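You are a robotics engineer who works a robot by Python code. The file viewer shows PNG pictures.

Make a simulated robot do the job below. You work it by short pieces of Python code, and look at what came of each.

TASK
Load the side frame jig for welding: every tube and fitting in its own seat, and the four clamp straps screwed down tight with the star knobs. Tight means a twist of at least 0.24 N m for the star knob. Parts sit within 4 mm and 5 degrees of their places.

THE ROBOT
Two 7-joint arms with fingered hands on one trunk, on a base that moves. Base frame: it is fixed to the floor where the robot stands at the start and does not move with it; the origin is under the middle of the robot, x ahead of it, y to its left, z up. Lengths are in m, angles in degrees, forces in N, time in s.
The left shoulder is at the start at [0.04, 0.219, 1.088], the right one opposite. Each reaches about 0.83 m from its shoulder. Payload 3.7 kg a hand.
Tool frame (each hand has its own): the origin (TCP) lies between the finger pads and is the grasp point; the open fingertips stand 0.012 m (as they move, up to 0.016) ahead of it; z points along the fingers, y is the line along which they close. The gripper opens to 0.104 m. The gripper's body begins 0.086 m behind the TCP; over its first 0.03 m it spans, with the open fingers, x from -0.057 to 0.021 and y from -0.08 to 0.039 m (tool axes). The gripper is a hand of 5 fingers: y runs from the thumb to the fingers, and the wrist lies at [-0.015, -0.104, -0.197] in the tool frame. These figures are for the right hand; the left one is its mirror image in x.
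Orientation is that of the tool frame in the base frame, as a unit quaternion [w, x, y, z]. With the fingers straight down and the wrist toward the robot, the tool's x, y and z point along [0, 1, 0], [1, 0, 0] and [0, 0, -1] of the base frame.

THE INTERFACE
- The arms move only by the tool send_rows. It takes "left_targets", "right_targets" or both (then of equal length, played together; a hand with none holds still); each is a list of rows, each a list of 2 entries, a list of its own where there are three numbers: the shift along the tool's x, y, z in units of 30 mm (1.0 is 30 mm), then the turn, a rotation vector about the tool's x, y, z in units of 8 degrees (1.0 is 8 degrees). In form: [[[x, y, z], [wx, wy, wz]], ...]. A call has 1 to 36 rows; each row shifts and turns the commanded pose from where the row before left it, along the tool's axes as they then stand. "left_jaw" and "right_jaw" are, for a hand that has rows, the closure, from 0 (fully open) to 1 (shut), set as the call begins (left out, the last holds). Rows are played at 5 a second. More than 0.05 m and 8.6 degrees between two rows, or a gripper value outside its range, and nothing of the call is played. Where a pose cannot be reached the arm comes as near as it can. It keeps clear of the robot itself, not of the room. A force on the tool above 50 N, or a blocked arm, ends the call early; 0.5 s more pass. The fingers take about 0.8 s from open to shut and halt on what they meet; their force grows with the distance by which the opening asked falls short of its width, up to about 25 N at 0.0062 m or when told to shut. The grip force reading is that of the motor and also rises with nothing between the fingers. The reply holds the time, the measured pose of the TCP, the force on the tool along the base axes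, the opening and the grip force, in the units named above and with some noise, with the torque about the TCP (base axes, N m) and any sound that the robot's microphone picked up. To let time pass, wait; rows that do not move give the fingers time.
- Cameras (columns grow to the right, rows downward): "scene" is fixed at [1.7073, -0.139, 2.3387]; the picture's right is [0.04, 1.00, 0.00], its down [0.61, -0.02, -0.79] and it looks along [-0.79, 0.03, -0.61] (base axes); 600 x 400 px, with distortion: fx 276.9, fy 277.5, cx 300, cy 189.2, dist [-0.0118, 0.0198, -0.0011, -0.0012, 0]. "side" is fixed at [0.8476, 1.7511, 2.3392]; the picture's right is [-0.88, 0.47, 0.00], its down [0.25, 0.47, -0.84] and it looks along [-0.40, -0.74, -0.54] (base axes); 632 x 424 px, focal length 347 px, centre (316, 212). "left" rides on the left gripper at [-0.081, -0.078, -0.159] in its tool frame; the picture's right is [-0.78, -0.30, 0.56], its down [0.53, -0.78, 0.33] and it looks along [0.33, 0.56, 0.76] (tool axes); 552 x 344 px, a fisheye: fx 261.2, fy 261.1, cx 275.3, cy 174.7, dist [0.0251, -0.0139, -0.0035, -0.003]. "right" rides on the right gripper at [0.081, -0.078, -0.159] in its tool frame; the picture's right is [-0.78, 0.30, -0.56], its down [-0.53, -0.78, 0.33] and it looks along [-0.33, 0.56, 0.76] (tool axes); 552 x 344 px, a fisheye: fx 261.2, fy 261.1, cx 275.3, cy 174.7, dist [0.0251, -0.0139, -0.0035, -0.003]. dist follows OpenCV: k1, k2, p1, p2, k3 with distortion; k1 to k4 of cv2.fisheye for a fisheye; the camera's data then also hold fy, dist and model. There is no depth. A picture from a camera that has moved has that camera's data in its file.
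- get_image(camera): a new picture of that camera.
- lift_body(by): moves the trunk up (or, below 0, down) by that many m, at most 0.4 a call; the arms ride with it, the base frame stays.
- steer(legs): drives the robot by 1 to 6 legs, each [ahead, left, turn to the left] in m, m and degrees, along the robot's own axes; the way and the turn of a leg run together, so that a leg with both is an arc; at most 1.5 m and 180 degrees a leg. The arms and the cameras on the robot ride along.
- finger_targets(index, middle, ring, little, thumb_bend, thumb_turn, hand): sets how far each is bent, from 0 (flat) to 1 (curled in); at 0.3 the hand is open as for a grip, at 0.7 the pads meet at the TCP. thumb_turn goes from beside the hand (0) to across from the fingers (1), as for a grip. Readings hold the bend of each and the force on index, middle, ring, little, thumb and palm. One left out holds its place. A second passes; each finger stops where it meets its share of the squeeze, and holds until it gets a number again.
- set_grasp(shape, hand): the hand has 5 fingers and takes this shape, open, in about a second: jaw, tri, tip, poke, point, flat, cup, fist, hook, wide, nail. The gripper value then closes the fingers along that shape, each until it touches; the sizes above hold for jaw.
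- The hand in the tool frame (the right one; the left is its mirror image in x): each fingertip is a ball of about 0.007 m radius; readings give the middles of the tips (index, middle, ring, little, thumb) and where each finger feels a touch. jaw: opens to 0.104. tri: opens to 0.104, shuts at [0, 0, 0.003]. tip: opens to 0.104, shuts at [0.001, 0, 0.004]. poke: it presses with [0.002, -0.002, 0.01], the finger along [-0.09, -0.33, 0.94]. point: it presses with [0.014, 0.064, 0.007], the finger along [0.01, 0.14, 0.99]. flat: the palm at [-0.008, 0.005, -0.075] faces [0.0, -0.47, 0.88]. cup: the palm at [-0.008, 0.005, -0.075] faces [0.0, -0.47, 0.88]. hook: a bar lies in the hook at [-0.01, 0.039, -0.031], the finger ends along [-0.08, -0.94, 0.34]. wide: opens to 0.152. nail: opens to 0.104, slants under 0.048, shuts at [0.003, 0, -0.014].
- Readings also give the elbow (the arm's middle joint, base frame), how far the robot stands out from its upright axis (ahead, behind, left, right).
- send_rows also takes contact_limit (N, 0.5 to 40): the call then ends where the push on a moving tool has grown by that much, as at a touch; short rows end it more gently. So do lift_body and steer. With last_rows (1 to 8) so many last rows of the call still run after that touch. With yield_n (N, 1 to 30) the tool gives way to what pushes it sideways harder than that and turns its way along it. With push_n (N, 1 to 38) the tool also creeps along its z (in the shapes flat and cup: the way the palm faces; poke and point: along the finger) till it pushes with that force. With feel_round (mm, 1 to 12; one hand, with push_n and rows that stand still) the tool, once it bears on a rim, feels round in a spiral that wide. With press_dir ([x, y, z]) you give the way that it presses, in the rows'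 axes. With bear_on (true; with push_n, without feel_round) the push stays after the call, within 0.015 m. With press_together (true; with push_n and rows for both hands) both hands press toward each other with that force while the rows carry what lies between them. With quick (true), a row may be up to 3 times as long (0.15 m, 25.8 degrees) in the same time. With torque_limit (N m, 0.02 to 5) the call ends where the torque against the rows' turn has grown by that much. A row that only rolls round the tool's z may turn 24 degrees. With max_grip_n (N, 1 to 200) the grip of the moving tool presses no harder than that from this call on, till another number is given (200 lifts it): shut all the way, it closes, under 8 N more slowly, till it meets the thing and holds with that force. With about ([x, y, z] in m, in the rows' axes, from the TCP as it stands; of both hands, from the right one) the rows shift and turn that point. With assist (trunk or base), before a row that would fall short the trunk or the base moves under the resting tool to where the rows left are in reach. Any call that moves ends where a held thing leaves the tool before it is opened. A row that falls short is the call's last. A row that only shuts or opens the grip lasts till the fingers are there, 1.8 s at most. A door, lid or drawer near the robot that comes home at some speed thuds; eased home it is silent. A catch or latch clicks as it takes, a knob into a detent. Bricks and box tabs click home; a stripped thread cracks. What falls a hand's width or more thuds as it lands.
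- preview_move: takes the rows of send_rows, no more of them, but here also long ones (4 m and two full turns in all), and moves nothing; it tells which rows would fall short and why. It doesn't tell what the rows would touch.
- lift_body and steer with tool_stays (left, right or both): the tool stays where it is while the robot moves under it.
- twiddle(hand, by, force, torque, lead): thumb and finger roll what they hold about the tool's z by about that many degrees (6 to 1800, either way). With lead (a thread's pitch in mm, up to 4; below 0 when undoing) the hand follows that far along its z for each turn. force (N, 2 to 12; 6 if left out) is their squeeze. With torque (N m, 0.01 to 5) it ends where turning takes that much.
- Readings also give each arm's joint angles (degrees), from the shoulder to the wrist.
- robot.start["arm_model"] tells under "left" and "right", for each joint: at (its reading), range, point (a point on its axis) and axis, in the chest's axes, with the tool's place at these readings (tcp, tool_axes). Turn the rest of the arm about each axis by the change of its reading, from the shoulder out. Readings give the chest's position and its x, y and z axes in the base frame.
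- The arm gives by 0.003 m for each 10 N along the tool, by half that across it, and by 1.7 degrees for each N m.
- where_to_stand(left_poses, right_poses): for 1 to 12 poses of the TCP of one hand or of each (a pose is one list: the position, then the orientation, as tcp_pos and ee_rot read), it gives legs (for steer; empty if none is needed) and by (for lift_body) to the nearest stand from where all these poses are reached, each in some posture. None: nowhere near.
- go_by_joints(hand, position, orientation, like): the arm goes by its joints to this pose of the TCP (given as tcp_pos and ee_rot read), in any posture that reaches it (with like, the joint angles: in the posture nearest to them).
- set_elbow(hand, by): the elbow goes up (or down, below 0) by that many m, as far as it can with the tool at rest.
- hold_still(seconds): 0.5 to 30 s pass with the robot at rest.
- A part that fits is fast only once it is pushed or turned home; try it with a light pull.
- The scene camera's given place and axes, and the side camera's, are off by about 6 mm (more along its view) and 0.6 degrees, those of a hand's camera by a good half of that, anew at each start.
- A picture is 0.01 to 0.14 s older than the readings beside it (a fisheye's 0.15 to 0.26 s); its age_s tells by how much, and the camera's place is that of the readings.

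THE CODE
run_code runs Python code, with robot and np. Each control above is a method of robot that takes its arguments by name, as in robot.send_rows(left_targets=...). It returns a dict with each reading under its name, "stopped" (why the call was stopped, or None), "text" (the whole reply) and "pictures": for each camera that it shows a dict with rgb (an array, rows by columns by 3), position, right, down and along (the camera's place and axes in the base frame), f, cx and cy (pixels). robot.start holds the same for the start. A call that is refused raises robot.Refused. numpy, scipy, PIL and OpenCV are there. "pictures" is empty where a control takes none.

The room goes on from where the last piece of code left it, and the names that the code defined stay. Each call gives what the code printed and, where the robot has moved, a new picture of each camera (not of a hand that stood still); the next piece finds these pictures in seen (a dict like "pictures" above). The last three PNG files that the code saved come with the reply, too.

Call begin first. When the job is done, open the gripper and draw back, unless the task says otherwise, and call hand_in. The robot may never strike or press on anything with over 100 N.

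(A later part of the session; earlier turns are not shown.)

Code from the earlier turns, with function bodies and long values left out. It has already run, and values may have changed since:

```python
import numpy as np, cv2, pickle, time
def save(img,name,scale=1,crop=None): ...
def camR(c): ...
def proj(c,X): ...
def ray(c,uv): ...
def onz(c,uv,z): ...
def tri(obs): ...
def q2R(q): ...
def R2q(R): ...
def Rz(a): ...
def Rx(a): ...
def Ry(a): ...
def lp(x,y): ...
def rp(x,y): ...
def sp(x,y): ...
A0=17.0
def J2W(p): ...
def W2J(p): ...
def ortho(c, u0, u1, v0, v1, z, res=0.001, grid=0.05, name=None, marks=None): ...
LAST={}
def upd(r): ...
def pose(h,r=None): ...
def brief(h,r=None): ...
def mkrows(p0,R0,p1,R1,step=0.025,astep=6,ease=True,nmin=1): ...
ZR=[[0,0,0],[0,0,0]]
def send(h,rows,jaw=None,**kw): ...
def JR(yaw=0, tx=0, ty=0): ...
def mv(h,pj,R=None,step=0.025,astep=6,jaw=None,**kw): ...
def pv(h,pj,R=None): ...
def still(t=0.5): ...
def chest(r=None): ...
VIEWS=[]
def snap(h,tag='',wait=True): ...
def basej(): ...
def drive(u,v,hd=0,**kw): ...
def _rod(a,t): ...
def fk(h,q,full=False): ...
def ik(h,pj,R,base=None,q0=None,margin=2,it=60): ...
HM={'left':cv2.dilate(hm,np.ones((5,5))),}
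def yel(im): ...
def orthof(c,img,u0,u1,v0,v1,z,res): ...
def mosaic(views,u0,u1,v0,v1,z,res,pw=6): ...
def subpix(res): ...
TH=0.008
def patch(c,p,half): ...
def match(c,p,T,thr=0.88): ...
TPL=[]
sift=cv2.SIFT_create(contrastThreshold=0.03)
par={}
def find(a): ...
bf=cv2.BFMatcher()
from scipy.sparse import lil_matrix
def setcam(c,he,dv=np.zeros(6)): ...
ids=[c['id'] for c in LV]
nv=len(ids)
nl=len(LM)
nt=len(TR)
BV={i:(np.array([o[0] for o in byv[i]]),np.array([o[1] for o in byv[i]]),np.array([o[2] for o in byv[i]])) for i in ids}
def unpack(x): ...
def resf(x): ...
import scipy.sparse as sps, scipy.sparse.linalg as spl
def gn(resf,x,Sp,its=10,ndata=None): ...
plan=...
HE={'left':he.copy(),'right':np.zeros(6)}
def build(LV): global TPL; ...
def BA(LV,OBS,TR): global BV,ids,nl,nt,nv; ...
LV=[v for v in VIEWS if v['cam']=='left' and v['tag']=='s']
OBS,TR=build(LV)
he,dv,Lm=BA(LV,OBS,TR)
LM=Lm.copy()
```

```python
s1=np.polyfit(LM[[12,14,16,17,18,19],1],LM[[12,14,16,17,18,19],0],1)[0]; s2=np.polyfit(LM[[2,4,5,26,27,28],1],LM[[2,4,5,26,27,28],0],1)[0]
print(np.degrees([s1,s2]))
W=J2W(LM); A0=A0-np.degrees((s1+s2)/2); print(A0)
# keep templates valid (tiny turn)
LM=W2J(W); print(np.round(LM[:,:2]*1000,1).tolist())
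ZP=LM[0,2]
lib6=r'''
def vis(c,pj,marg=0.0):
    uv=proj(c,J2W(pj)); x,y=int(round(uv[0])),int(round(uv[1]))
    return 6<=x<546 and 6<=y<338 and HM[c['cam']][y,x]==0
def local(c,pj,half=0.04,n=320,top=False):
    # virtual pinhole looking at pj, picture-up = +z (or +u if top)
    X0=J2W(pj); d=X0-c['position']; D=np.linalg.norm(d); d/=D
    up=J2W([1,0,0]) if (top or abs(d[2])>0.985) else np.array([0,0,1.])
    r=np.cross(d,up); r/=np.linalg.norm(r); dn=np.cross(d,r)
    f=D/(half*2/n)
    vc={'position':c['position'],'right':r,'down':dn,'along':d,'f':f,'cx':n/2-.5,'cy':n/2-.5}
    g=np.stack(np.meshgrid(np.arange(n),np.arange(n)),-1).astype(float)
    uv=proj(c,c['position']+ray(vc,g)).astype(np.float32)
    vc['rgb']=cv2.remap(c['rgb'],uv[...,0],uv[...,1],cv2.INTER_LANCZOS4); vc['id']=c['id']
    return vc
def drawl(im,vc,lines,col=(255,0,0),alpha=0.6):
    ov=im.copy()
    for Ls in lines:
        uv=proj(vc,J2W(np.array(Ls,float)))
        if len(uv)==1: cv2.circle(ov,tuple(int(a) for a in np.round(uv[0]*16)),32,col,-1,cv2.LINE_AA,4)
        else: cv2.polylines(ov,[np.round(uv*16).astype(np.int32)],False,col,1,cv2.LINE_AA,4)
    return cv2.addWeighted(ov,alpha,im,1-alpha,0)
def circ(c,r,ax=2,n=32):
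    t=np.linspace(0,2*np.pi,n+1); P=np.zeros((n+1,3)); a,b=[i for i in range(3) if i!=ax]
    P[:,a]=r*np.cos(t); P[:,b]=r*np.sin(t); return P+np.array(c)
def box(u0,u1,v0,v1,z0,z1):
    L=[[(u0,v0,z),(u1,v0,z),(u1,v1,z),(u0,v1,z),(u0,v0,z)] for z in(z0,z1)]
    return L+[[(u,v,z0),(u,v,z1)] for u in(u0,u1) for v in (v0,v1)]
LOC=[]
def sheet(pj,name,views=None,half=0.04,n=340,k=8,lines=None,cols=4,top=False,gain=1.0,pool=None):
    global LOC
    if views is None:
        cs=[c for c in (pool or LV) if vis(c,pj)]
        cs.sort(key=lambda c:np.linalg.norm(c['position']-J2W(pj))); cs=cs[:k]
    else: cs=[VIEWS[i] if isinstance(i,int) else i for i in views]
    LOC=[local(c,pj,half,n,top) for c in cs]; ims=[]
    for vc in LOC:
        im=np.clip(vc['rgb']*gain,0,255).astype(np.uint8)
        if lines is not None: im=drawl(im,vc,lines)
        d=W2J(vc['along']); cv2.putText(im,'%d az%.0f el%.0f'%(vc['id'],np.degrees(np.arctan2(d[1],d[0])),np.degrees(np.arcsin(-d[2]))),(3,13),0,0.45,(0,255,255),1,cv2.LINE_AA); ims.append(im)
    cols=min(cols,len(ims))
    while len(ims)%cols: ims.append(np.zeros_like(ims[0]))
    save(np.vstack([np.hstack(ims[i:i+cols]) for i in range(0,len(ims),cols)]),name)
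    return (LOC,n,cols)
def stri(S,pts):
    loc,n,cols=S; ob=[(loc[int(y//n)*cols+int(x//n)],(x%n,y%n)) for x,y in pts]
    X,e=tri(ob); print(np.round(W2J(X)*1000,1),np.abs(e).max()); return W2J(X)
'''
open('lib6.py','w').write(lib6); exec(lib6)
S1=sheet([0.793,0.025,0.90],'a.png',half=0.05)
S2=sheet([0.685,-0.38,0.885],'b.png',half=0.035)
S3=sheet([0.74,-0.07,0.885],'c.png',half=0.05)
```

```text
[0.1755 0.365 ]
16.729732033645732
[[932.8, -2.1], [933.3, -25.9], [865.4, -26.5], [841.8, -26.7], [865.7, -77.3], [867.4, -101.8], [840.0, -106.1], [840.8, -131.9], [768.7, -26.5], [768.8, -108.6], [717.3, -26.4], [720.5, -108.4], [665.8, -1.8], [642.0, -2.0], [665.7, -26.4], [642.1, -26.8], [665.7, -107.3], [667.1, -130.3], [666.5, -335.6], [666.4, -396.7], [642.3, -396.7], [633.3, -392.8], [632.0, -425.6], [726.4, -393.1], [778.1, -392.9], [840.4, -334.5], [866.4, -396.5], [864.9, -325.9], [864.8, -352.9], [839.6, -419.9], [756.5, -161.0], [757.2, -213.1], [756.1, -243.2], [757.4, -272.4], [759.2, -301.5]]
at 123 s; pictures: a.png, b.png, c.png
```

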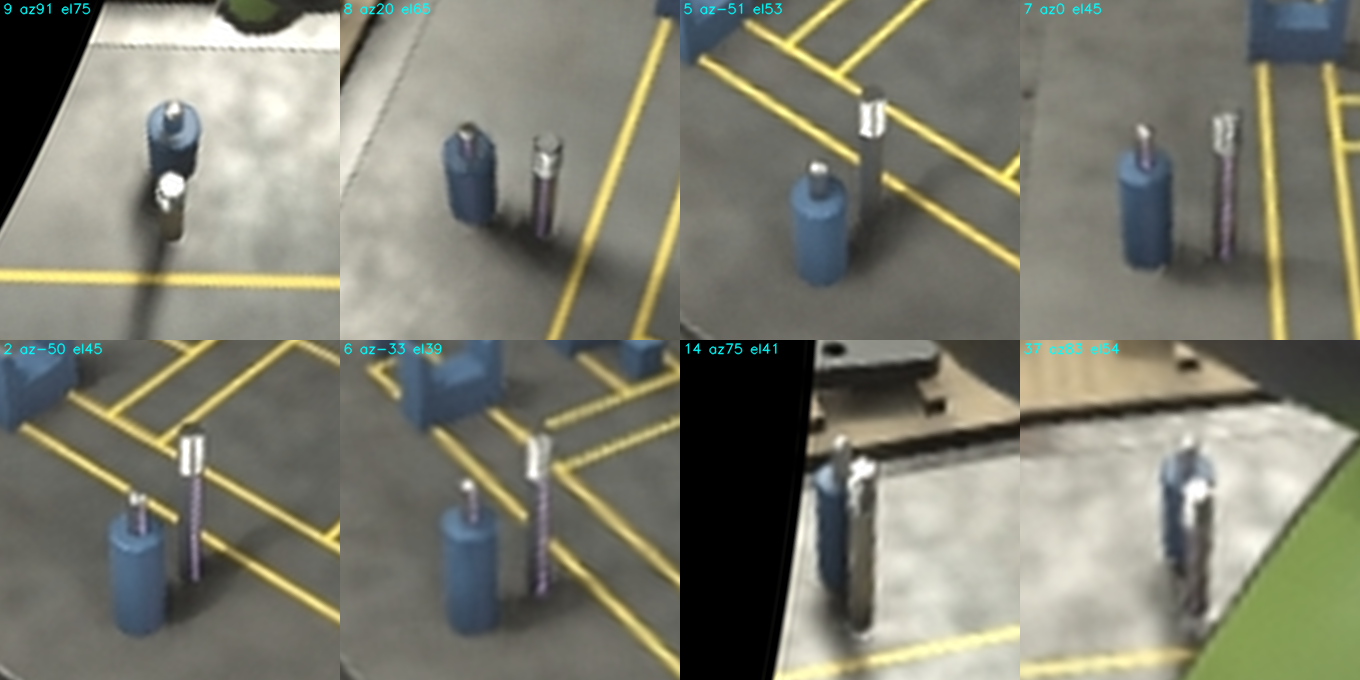

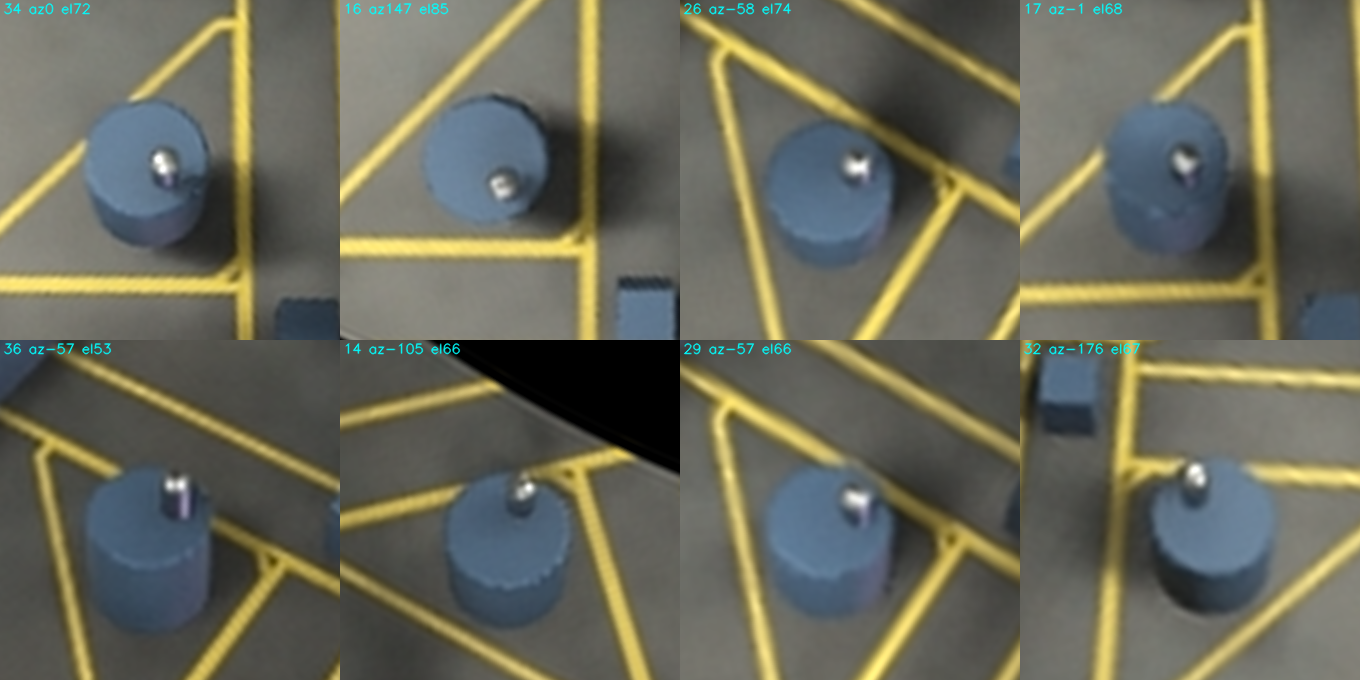

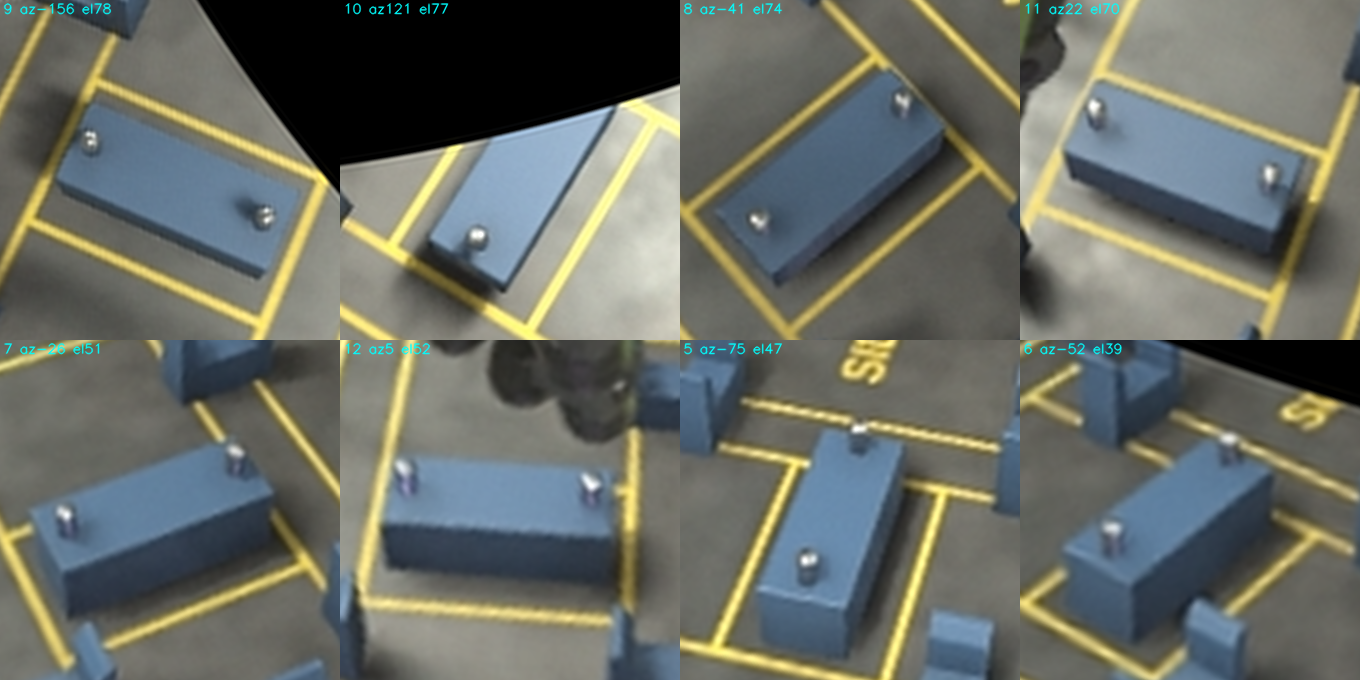

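```python
print('heel pin top'); stri(S1,[(175,107),(469,131),(818,167),(1145,130),(138,497),(468,485)])
print('heel post top'); stri(S1,[(173,126),(469,151),(819,189),(1145,163),(137,533),(468,523)])
print('stud top'); stri(S1,[(171,185),(548,145),(873,97),(1226,116),(193,431),(539,437)])
print('gusset pin top'); stri(S2,[(164,159),(504,186),(856,164),(1186,158),(177,481),(525,489),(856,497),(1195,475)])
print('gusset post top'); stri(S2,[(146,157),(485,160),(830,179),(1166,158),(148,516),(508,529),(828,520),(1213,515)])
print('plate pin L'); stri(S3,[(266,216),(758,218),(1096,107),(66,514),(405,468),(808,558),(1112,529)])
print('plate pin R'); stri(S3,[(90,141),(477,237),(902,100),(1270,171),(236,452),(590,481),(859,431),(1229,440)])
print('block corner'); stri(S3,[(1064,147),(64,568),(381,521),(760,592)][0:3])
M=mosaic(LV,0.54,1.0,-0.55,0.1,ZP,0.0005); Y=yel(M)
def peaks(prof,x0,res=0.0005):
    from scipy.signal import find_peaks
    pk,_=find_peaks(prof,height=45,distance=8); out=[]
    for k in pk:
        w=np.clip(prof[max(k-5,0):k+6]-25,0,None); out.append(round((x0-res*(w@np.arange(max(k-5,0),max(k-5,0)+len(w)))/w.sum())*1000,1))
    return [float(o) for o in out]
for u in (0.925,0.875,0.82,0.71,0.63,0.612):
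    y=int((1.0-u)/0.0005); print('u',u,peaks(Y[y-4:y+5].mean(0),0.1))
for v in (0.025,-0.014,-0.05,-0.19,-0.31,-0.408,-0.424):
    x=int((0.1-v)/0.0005); print('v',v,peaks(Y[:,x-4:x+5].mean(1),1.0))
def gridim(im,u1,v1,res,grid=0.02):
    im=np.clip(im,0,255).astype(np.uint8).copy(); ov=im.copy(); H,Wd=im.shape[:2]
    us=np.arange(np.floor(u1/grid)*grid,u1-H*res,-grid); vs=np.arange(np.floor(v1/grid)*grid,v1-Wd*res,-grid)
    for u in us: y=int(round((u1-u)/res)); cv2.line(ov,(0,y),(Wd,y),(0,255,255),1)
    for v in vs: x=int(round((v1-v)/res)); cv2.line(ov,(x,0),(x,H),(0,255,255),1)
    im=cv2.addWeighted(ov,0.2,im,0.8,0)
    for u in us: y=int(round((u1-u)/res)); cv2.putText(im,'%.0f'%(u*1000),(2,y+4),0,0.38,(255,0,255),1,cv2.LINE_AA)
    for v in vs: x=int(round((v1-v)/res)); cv2.putText(im,'%.0f'%(v*1000),(x-14,12),0,0.38,(255,0,255),1,cv2.LINE_AA)
    return im
save(gridim(mosaic(LV,0.54,1.0,-0.55,0.1,ZP+0.015,0.0005,pw=10),1.0,0.1,0.0005),'a.png')
S1=sheet([0.62,-0.6,0.885],'b.png',half=0.09,k=6,cols=3,n=440)
S2=sheet([0.85,-0.72,0.885],'c.png',half=0.12,k=6,cols=3,n=440)
```

```text
heel pin top
[793.9  38.2 914.6] 3.8
heel post top
[794.   38.1 901. ] 4.9
stud top
[793.5  14.3 922.2] 3.3
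gusset pin top
[ 682.7 -379.   896.9] 3.3
gusset post top
[ 686.9 -375.1  887. ] 2.4
plate pin L
[743.5 -39.3 896. ] 1.4
plate pin R
[743.6 -93.1 895.6] 2.8
block corner
[732.1 -33.3 886.4] 2.3
u 0.925 [-1.6, -26.0]
u 0.875 [-1.6, -26.0, -75.3, -102.3, -325.1, -352.2]
u 0.82 [-1.6, -26.0, -106.8, -130.5, -350.0, -396.5, -420.9, -468.5, -492.6]
u 0.71 [-106.9, -130.5, -373.1, -396.5, -420.8, -468.8, -492.8]
u 0.63 [-1.6, -25.9, -392.2, -412.0, -417.5, -425.2]
u 0.612 [-1.6, -26.0, -391.7, -425.8]
v 0.025 [665.6, 641.5]
v -0.014 [933.4]
v -0.05 [865.5, 841.5, 768.6, 718.5, 665.4, 641.4]
v -0.19 [865.5, 841.5, 764.2, 759.0, 753.7, 665.4, 641.4]
v -0.31 [865.5, 841.4, 764.0, 753.7]
v -0.408 [632.7]
v -0.424 [865.3, 841.4, 631.5, 604.6]
at 123 s; pictures: a.png, b.png, c.png
```

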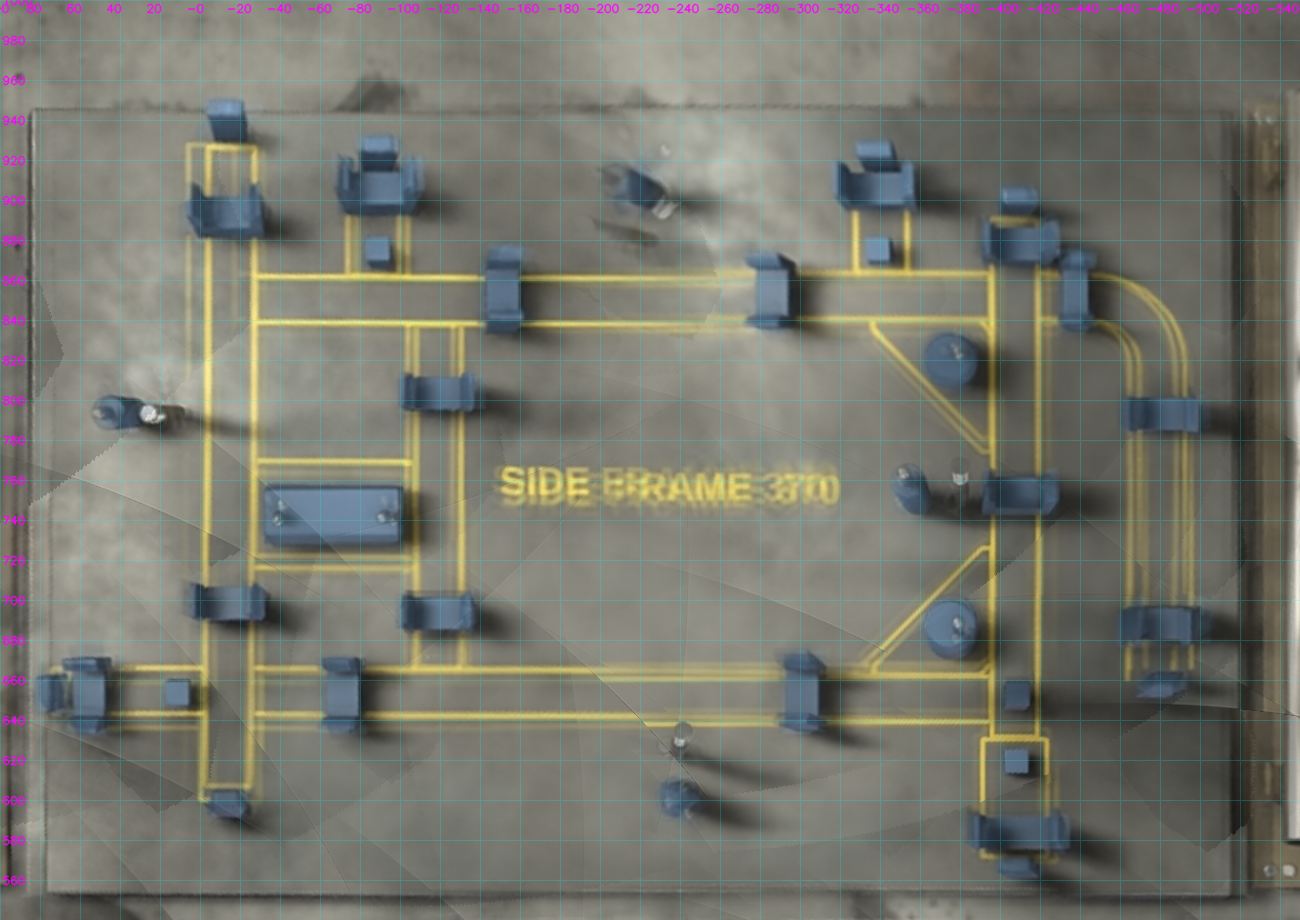

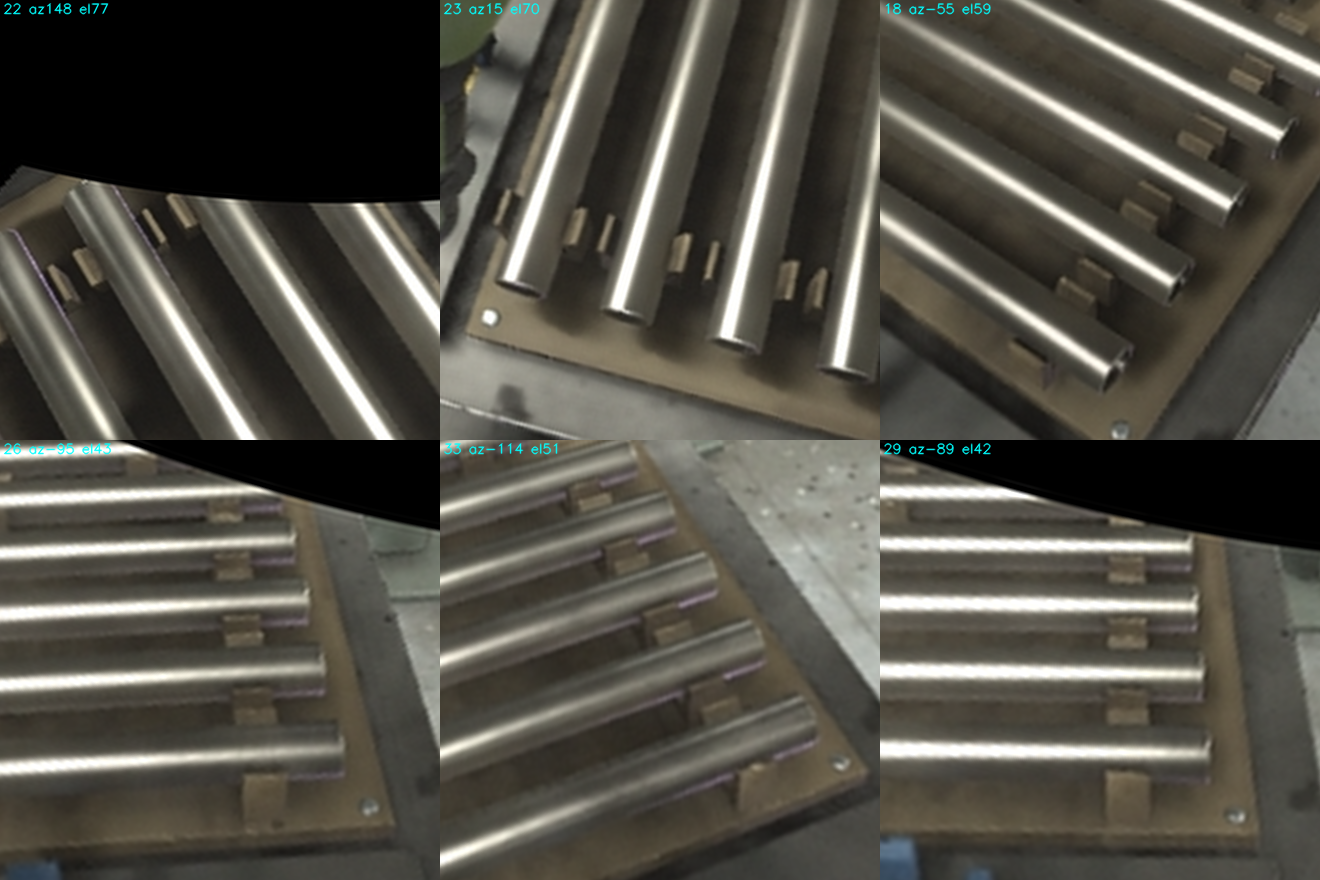

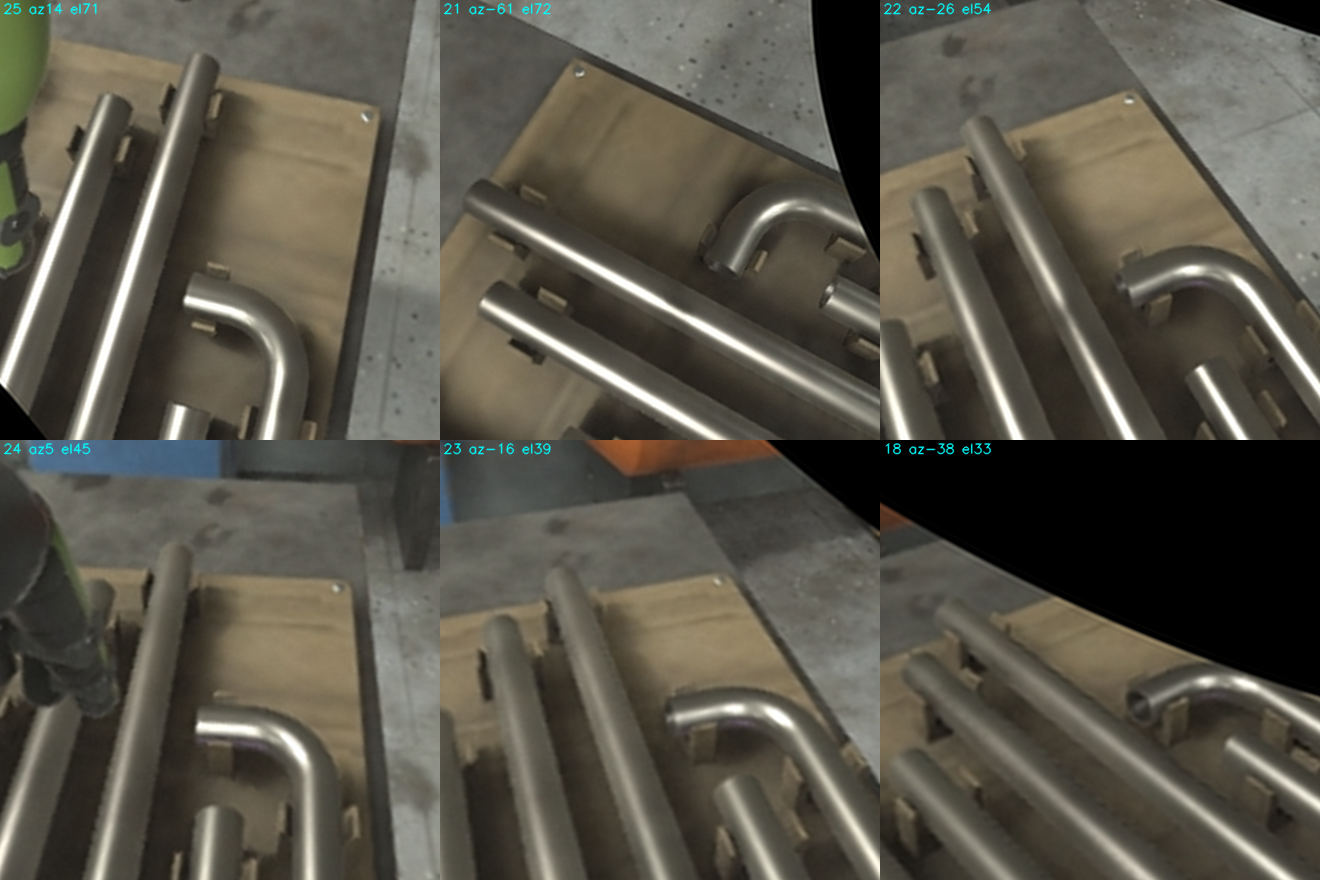

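```python
save(gridim(mosaic([VIEWS[i] for i in (18,20,21,22,23,24,25,26,29,33,19)],0.54,0.98,-0.82,-0.5,0.885,0.0005,pw=14),0.98,-0.5,0.0005),'a.png')
save(gridim(mosaic([VIEWS[i] for i in (2,3,4,5,6,7)],0.55,1.02,0.08,0.39,0.875,0.0004,pw=14),1.02,0.39,0.0004),'b.png')
S1=sheet([0.77,0.28,0.875],'c.png',half=0.07,k=6,cols=3,n=440)
```

```text
at 123 s; pictures: a.png, b.png, c.png
```

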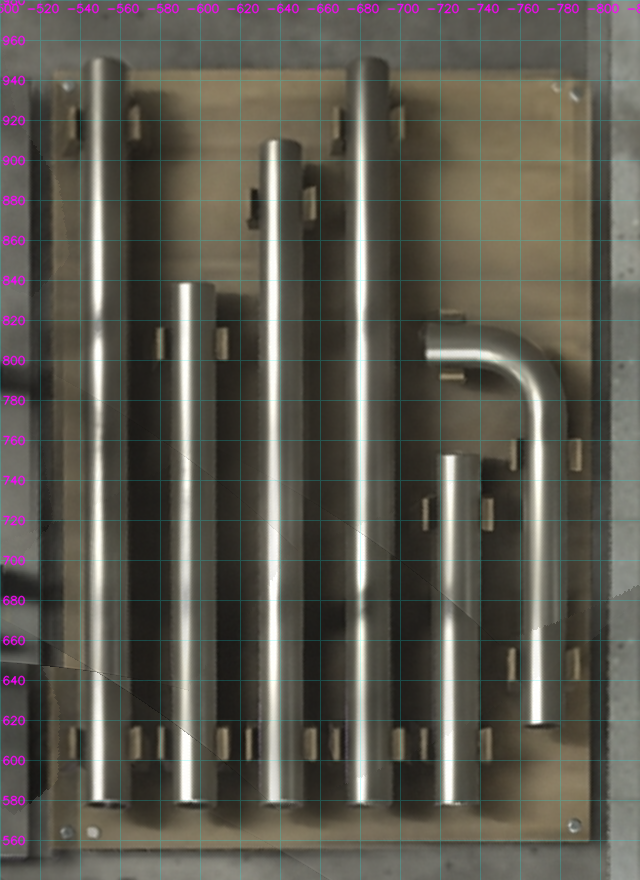

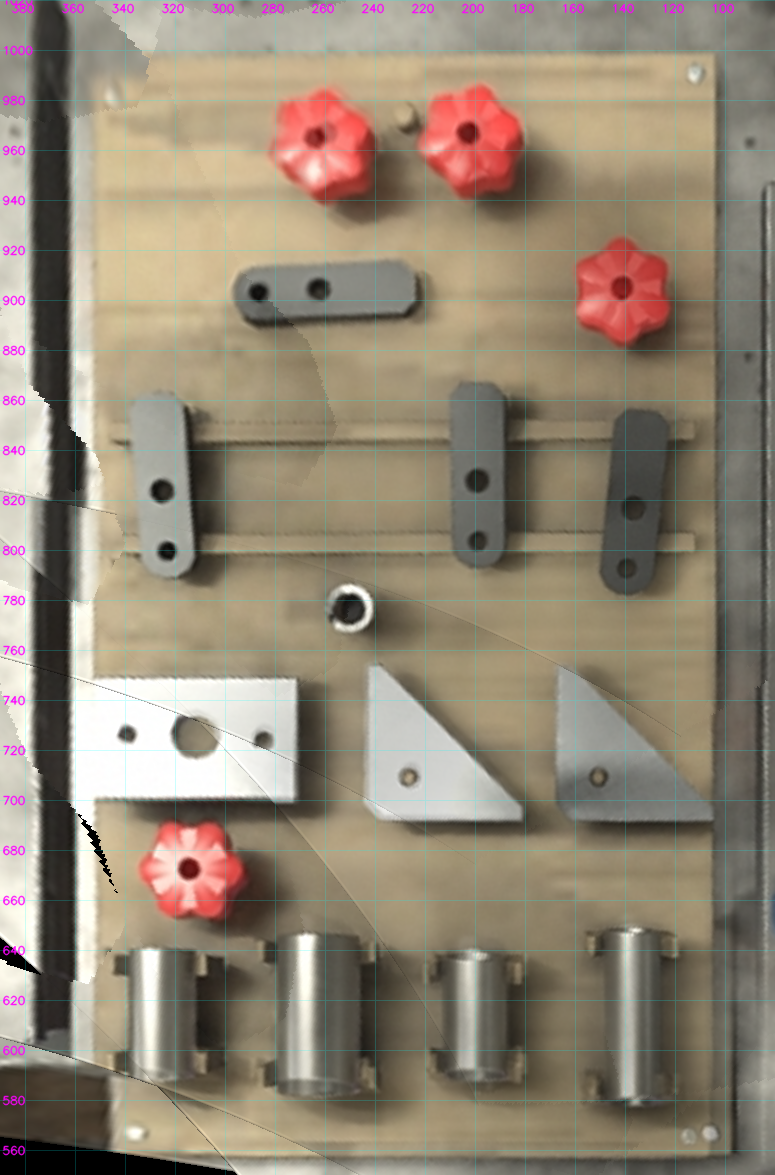

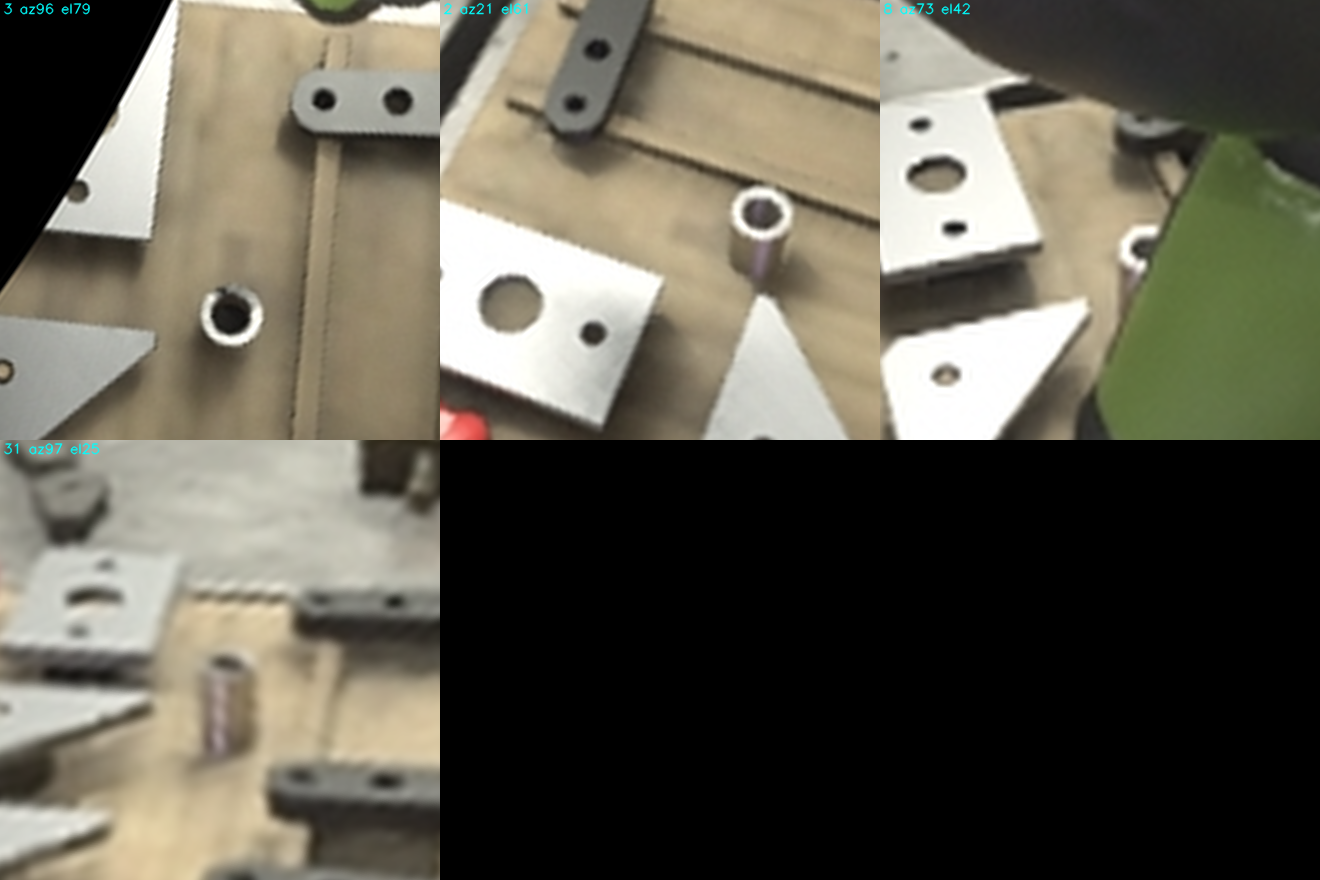

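```python
_snap=snap
def snap(h,tag='',wait=True):
    c=_snap(h,tag,wait)
    if h in HE: c['p0']=np.array(c['position']); c['R0']=camR(c); setcam(c,HE[h])
    return c
r=mv('left',[0.74,-0.33,1.08],JR(0))
drive(0.225,0.0)
TIPS={}
for shp in ('tip','tri','nail','jaw'):
    r=upd(robot.set_grasp(shape=shp,hand='left')); TIPS[shp]=[]
    for j in (0,0.2,0.35,0.5,0.6,0.7,0.8,0.9,1.0):
        r=send('left',[ZR]*2,jaw=j); TIPS[shp].append((j,r['left_opening'],np.array(r['left_fingertips'])))
        print(shp,j,r['left_opening'],np.round(np.array(r['left_fingertips'])*1000,1).tolist(),r['left_grip_force'])
        if j==0.7: c=snap('left',shp); save(c['rgb'],'h_%s.png'%shp,2)
    r=send('left',[ZR]*2,jaw=0)
```

```text
base [ 0.2252  0.0025 -0.1297] None
tip 0 0.1043 [[0.6, 58.0, 2.1], [9.3, -3.9, -47.0], [25.5, -7.2, -54.3], [36.2, -8.9, -61.6], [0.4, -59.8, 1.7]] 0.1
tip 0.2 0.0804 [[-0.6, 47.9, 4.1], [9.3, -3.9, -47.0], [25.4, -6.8, -56.4], [37.0, -7.9, -61.9], [0.0, -49.3, 3.4]] 0.0
tip 0.35 0.0658 [[-0.3, 40.5, 3.7], [9.3, -3.9, -47.0], [25.4, -6.8, -56.4], [37.0, -7.9, -61.9], [0.9, -40.1, 2.9]] 0.1
tip 0.5 0.0504 [[-0.3, 33.2, 4.4], [9.3, -3.9, -47.0], [24.8, -6.4, -54.8], [36.0, -7.5, -61.2], [0.1, -33.7, 3.0]] 0.1
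tip 0.6 0.0392 [[0.3, 27.5, 4.0], [9.3, -3.9, -47.0], [24.8, -6.4, -54.8], [36.9, -8.0, -62.1], [0.4, -28.9, 2.7]] 0.1
tip 0.7 0.0302 [[0.1, 22.4, 3.4], [9.3, -3.9, -47.0], [24.8, -6.4, -54.8], [36.9, -8.0, -62.1], [-0.8, -22.6, 2.7]] 0.0
tip 0.8 0.0187 [[0.0, 16.5, 4.0], [9.3, -3.9, -47.0], [24.8, -6.4, -54.8], [36.9, -8.0, -62.1], [0.2, -18.4, 3.2]] 0.0
tip 0.9 0.0098 [[-0.8, 12.1, 3.4], [9.3, -3.9, -47.0], [24.8, -6.4, -54.8], [36.9, -8.0, -62.1], [-0.7, -12.3, 3.2]] 0.1
tip 1.0 0.0 [[-2.8, 2.8, 2.8], [8.7, -5.1, -51.5], [25.8, -7.5, -59.9], [36.3, -7.3, -65.3], [4.4, -2.8, 1.2]] 24.7
tri 0 0.0967 [[-7.5, 58.2, 2.7], [8.2, 59.2, 3.6], [24.9, -6.8, -54.7], [35.7, -8.0, -62.0], [0.1, -58.7, 2.6]] 0.1
tri 0.2 0.0843 [[-8.1, 49.1, 4.5], [9.5, 48.2, 4.2], [24.9, -6.8, -54.7], [35.7, -8.0, -62.0], [0.2, -49.2, 3.2]] 0.1
tri 0.35 0.068 [[-8.2, 39.8, 3.7], [9.0, 39.5, 4.6], [24.9, -6.8, -54.7], [37.4, -7.9, -61.8], [0.0, -41.6, 2.8]] 0.1
tri 0.5 0.0505 [[-8.5, 31.7, 3.8], [9.0, 32.8, 2.9], [24.9, -6.8, -54.7], [36.0, -7.8, -62.9], [-0.2, -33.3, 2.8]] 0.1
tri 0.6 0.0417 [[-7.6, 27.8, 3.9], [9.0, 26.8, 4.2], [24.9, -6.8, -54.7], [37.1, -7.8, -61.2], [-0.1, -28.2, 2.6]] 0.0
tri 0.7 0.0294 [[-9.3, 22.1, 3.9], [8.5, 23.4, 3.7], [24.9, -6.8, -54.7], [35.8, -8.5, -61.9], [-0.3, -23.0, 3.6]] 0.0
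tri 0.8 0.0197 [[-7.8, 18.8, 3.4], [8.8, 17.7, 3.6], [24.9, -6.8, -54.7], [37.0, -8.0, -61.9], [-0.1, -18.2, 3.0]] 0.0
tri 0.9 0.0092 [[-8.2, 11.4, 4.1], [9.7, 10.6, 4.6], [24.7, -6.5, -57.0], [37.0, -8.0, -61.9], [0.0, -8.9, 1.6]] 0.0
tri 1.0 0.0 [[-6.8, 4.2, 4.7], [9.6, 2.5, 3.4], [24.9, -6.6, -59.4], [36.6, -8.4, -64.5], [0.3, 0.1, 1.2]] 24.3
nail 0 0.0985 [[0.1, 57.0, 2.4], [9.6, -4.0, -46.7], [24.8, -7.6, -55.2], [36.2, -8.2, -62.3], [0.5, -59.0, 2.0]] 0.1
nail 0.2 0.0841 [[0.2, 49.1, 4.1], [9.6, -4.0, -46.7], [24.7, -7.1, -54.2], [36.2, -8.2, -62.3], [0.3, -49.7, 2.9]] 0.0
nail 0.35 0.0684 [[-0.2, 38.4, 0.7], [9.6, -4.0, -46.7], [24.7, -7.1, -54.2], [35.5, -8.1, -62.3], [0.6, -39.2, -0.6]] 0.0
nail 0.5 0.0522 [[-0.5, 33.0, -11.0], [9.6, -4.0, -46.7], [24.7, -7.1, -54.2], [35.5, -8.1, -62.3], [0.2, -34.1, -12.5]] 0.1
nail 0.6 0.0417 [[-0.7, 28.3, -13.2], [8.5, -3.9, -47.8], [25.9, -6.4, -56.0], [37.0, -8.1, -61.4], [-0.7, -28.0, -14.9]] 0.1
nail 0.7 0.0313 [[-1.8, 23.2, -13.2], [8.2, -4.4, -46.8], [24.6, -7.0, -55.3], [37.0, -8.1, -61.4], [-1.9, -23.3, -15.2]] 0.1
nail 0.8 0.0209 [[-3.0, 18.1, -14.8], [8.2, -4.4, -46.8], [24.6, -7.0, -55.3], [37.0, -8.1, -61.4], [-2.3, -18.7, -15.0]] 0.1
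nail 0.9 0.0103 [[-2.3, 10.8, -14.3], [8.2, -4.4, -46.8], [24.8, -7.2, -56.1], [35.3, -8.6, -62.0], [-3.2, -13.1, -16.5]] 0.1
nail 1.0 0.0002 [[-4.1, 4.7, -13.3], [7.9, -4.6, -49.9], [24.7, -7.4, -58.5], [36.2, -7.7, -64.6], [-1.3, -6.9, -15.3]] 25.1
jaw 0 0.098 [[-6.0, 58.3, 2.8], [10.6, 58.6, 4.2], [27.3, 60.0, 1.2], [43.3, 57.1, -19.0], [-0.3, -58.0, 2.2]] 0.0
jaw 0.2 0.0842 [[-6.9, 48.9, 3.9], [11.0, 49.3, 3.7], [27.0, 50.4, 1.2], [43.5, 50.5, -15.6], [0.1, -49.5, 3.1]] 0.1
jaw 0.35 0.0677 [[-5.6, 40.1, 4.0], [10.7, 40.7, 3.5], [27.5, 42.4, -0.1], [42.3, 40.9, -11.7], [-0.3, -40.8, 3.1]] 0.2
jaw 0.5 0.0511 [[-5.9, 33.8, 4.2], [11.0, 33.3, 3.5], [26.8, 33.9, 1.2], [42.0, 35.9, -12.9], [-0.7, -33.3, 3.1]] 0.0
jaw 0.6 0.0395 [[-6.3, 27.9, 3.6], [10.4, 28.3, 4.2], [27.1, 28.3, 1.4], [41.5, 30.9, -13.6], [0.5, -28.5, 2.6]] 0.0
jaw 0.7 0.0309 [[-6.4, 22.0, 4.0], [11.1, 22.9, 4.4], [26.4, 22.8, 1.7], [42.8, 25.3, -13.2], [0.2, -24.0, 3.2]] 0.0
jaw 0.8 0.0205 [[-6.0, 17.0, 4.9], [10.8, 18.0, 3.9], [28.0, 18.2, -0.5], [43.5, 19.0, -12.6], [0.2, -16.2, 1.9]] 0.0
jaw 0.9 0.0099 [[-5.9, 12.7, 3.9], [11.3, 12.3, 3.7], [27.9, 12.1, 0.1], [42.9, 15.3, -13.8], [0.3, -12.2, 2.9]] 0.1
jaw 1.0 0.0 [[-8.0, 5.0, 4.2], [10.6, 2.0, 3.0], [26.7, 4.3, 0.2], [42.9, 4.8, -12.9], [0.6, 0.9, 1.1]] 25.2
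at 197 s; pictures: scene, right, left, side, h_tri.png, h_nail.png, h_jaw.png
```

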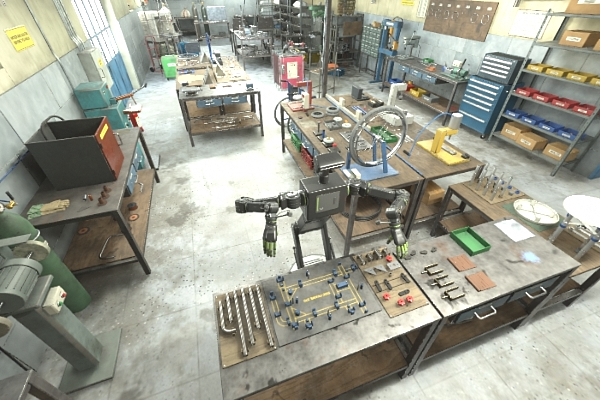

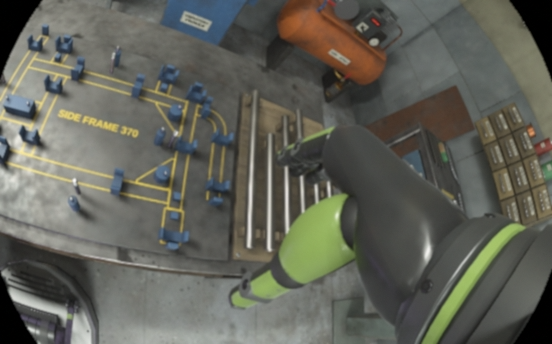

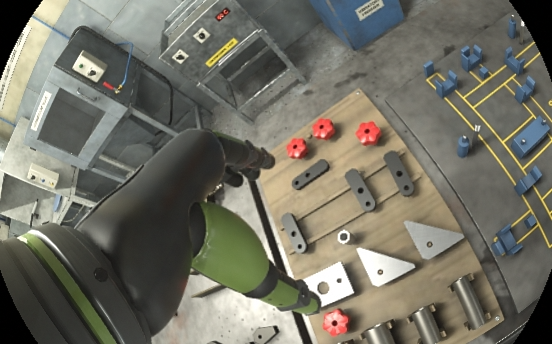

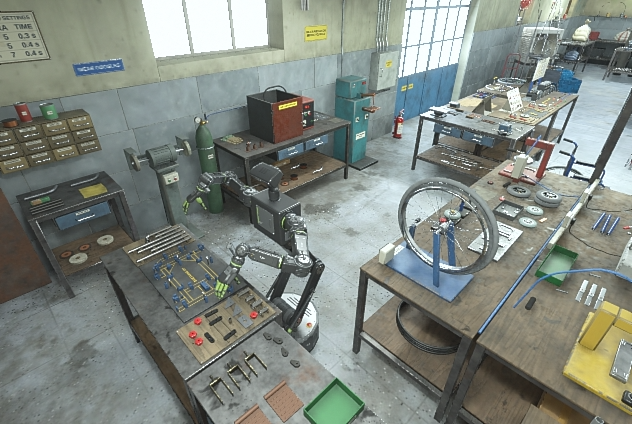

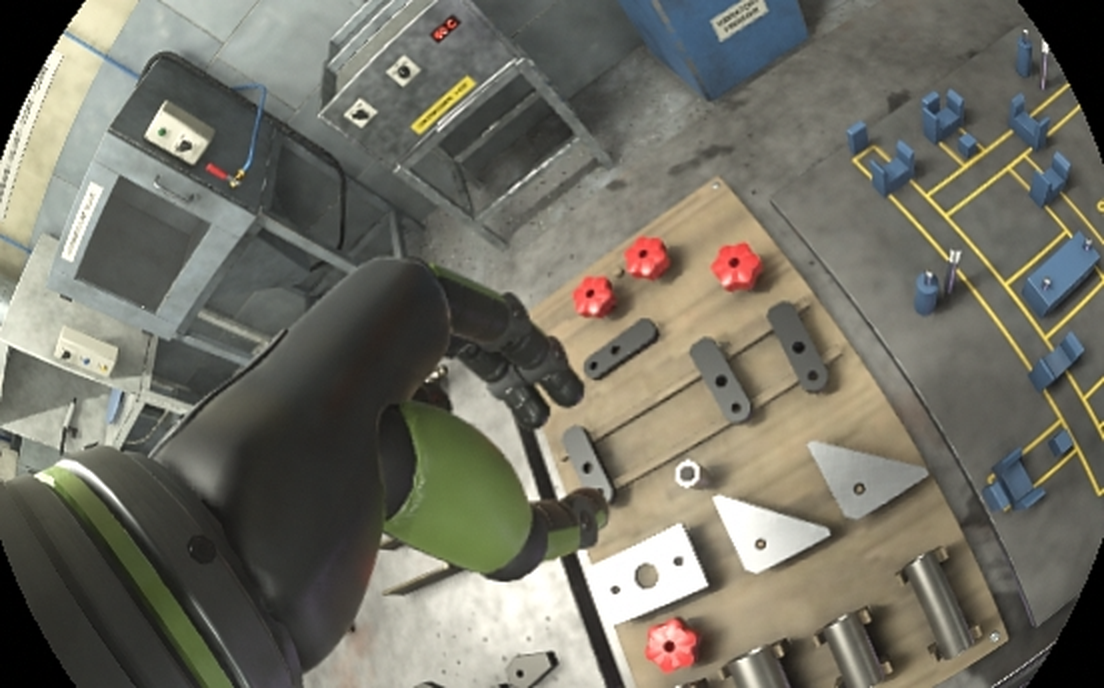

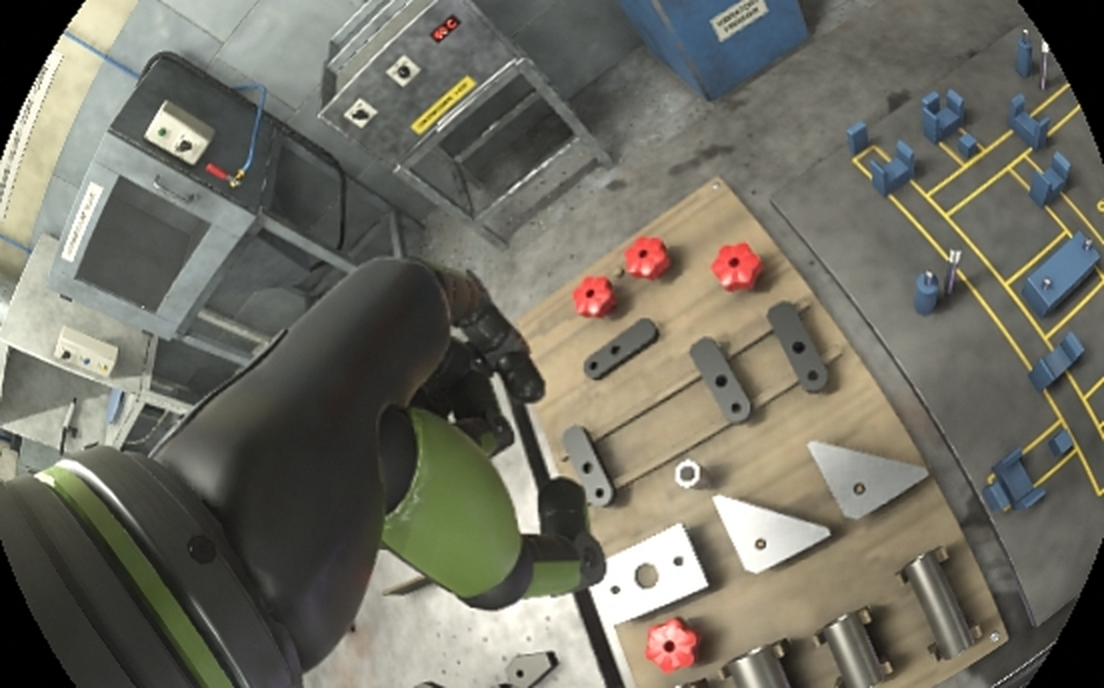

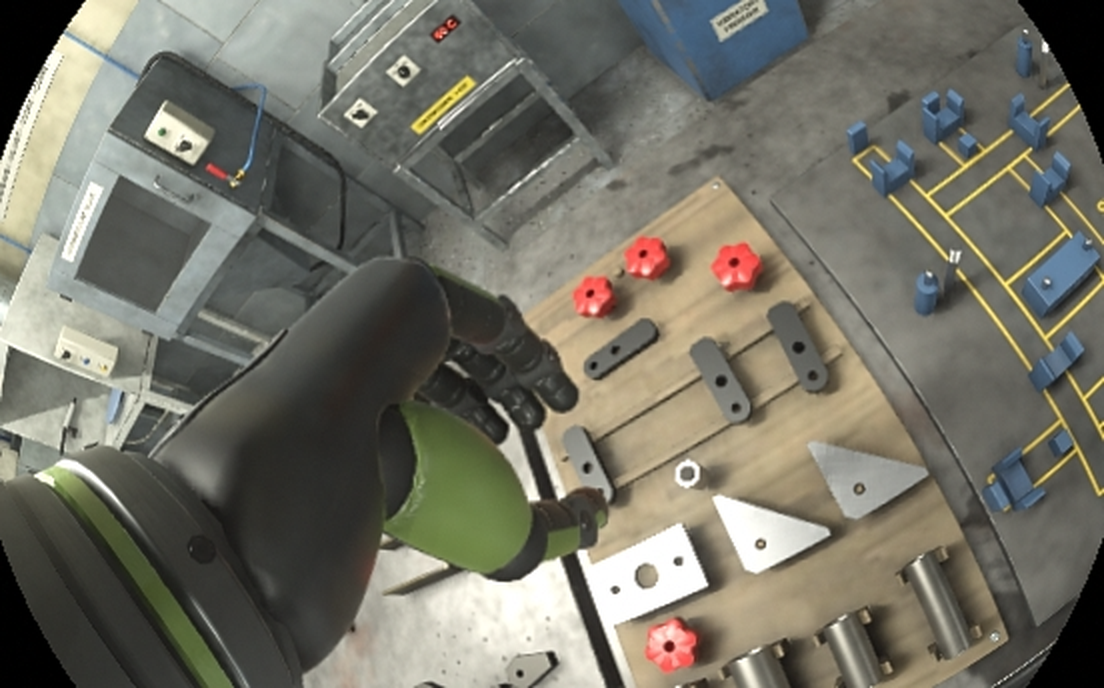

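```python
n0=len(VIEWS)
plan=[(0.92,0.34,0.95,0),(0.92,0.24,0.95,-10),(0.83,0.36,0.95,0),(0.83,0.22,0.95,0),(0.72,0.36,0.95,0),(0.72,0.23,0.95,0),(0.62,0.34,0.95,0),(0.62,0.22,0.95,0),(0.70,0.30,0.95,-80),(0.80,0.30,0.95,-80),(0.80,0.12,0.97,45),(0.68,0.12,0.97,40)]
for u,v,z,y in plan:
    print(ik('left',[u,v,z],JR(y))[1],end=' ')
    r=mv('left',[u,v,z],JR(y)); c=snap('left','f'); brief('left')
FV=VIEWS[n0:]; print([c['id'] for c in FV])
S1=sheet([0.715,0.19,0.872],'a.png',half=0.075,k=9,cols=3,n=400,pool=FV)
S2=sheet([0.73,0.29,0.872],'b.png',half=0.075,k=9,cols=3,n=400,pool=FV)
S3=sheet([0.93,0.24,0.872],'c.png',half=0.065,k=9,cols=3,n=400,pool=FV)
```

```text
0.0 left J [920.  339.6 950.3] yaw 0.1 tilt 0.1 F [-0.4, -0.3, -0.3] T [0.02, 0.01, 0.02] open 0.0989 grip 0.0 stop None t 200.1
0.1 left J [920.1 240.9 949.7] yaw -9.9 tilt 0.3 F [0.1, 0.4, 0.1] T [0.01, 0.02, 0.03] open 0.0989 grip 0.0 stop None t 202.1
0.1 left J [830.1 360.7 950.3] yaw -0.3 tilt 0.4 F [0.4, -0.5, 0.1] T [0.0, -0.01, -0.01] open 0.0989 grip 0.1 stop None t 204.6
0.0 left J [829.3 220.1 950.1] yaw 0.3 tilt 0.3 F [1.0, 0.4, 0.2] T [0.03, 0.01, 0.01] open 0.0989 grip 0.0 stop None t 207.2
0.0 left J [721.1 358.3 949.3] yaw 0.3 tilt 0.2 F [-0.2, 0.5, -0.5] T [-0.01, 0.04, -0.01] open 0.0989 grip 0.0 stop None t 210.2
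0.0 left J [720.5 229.7 949.7] yaw -0.3 tilt 0.1 F [0.5, -0.5, -0.2] T [0.0, 0.01, -0.01] open 0.0989 grip 0.2 stop None t 212.6
0.0 left J [617.7 341.2 949.8] yaw -0.2 tilt 0.3 F [-0.4, 0.6, 0.5] T [-0.02, 0.0, -0.02] open 0.0989 grip 0.1 stop None t 215.8
0.0 left J [621.5 218.4 951.9] yaw 0.1 tilt 0.2 F [-0.6, 0.1, -0.7] T [0.03, 0.01, -0.02] open 0.0989 grip 0.1 stop None t 218.1
0.0 left J [701.8 300.6 947.9] yaw -80.0 tilt 0.3 F [0.2, -0.9, -0.6] T [0.02, 0.01, 0.03] open 0.0989 grip 0.0 stop None t 222.4
0.0 left J [800.3 299.6 950.9] yaw -79.9 tilt 0.3 F [0.4, 0.3, 0.5] T [0.01, 0.02, -0.01] open 0.0989 grip 0.0 stop None t 224.7
0.0 left J [799.1 120.9 969.7] yaw 45.0 tilt 0.2 F [0.8, -0.5, -0.4] T [0.01, 0.01, 0.0] open 0.0989 grip 0.1 stop None t 230.9
0.0 left J [678.4 122.3 970.8] yaw 40.1 tilt 0.5 F [0.0, -0.3, -0.6] T [-0.03, 0.01, 0.01] open 0.0989 grip 0.1 stop None t 233.4
[42, 43, 44, 45, 46, 47, 48, 49, 50, 51, 52, 53]
at 233 s; pictures: scene, left, side, a.png, b.png, c.png
```

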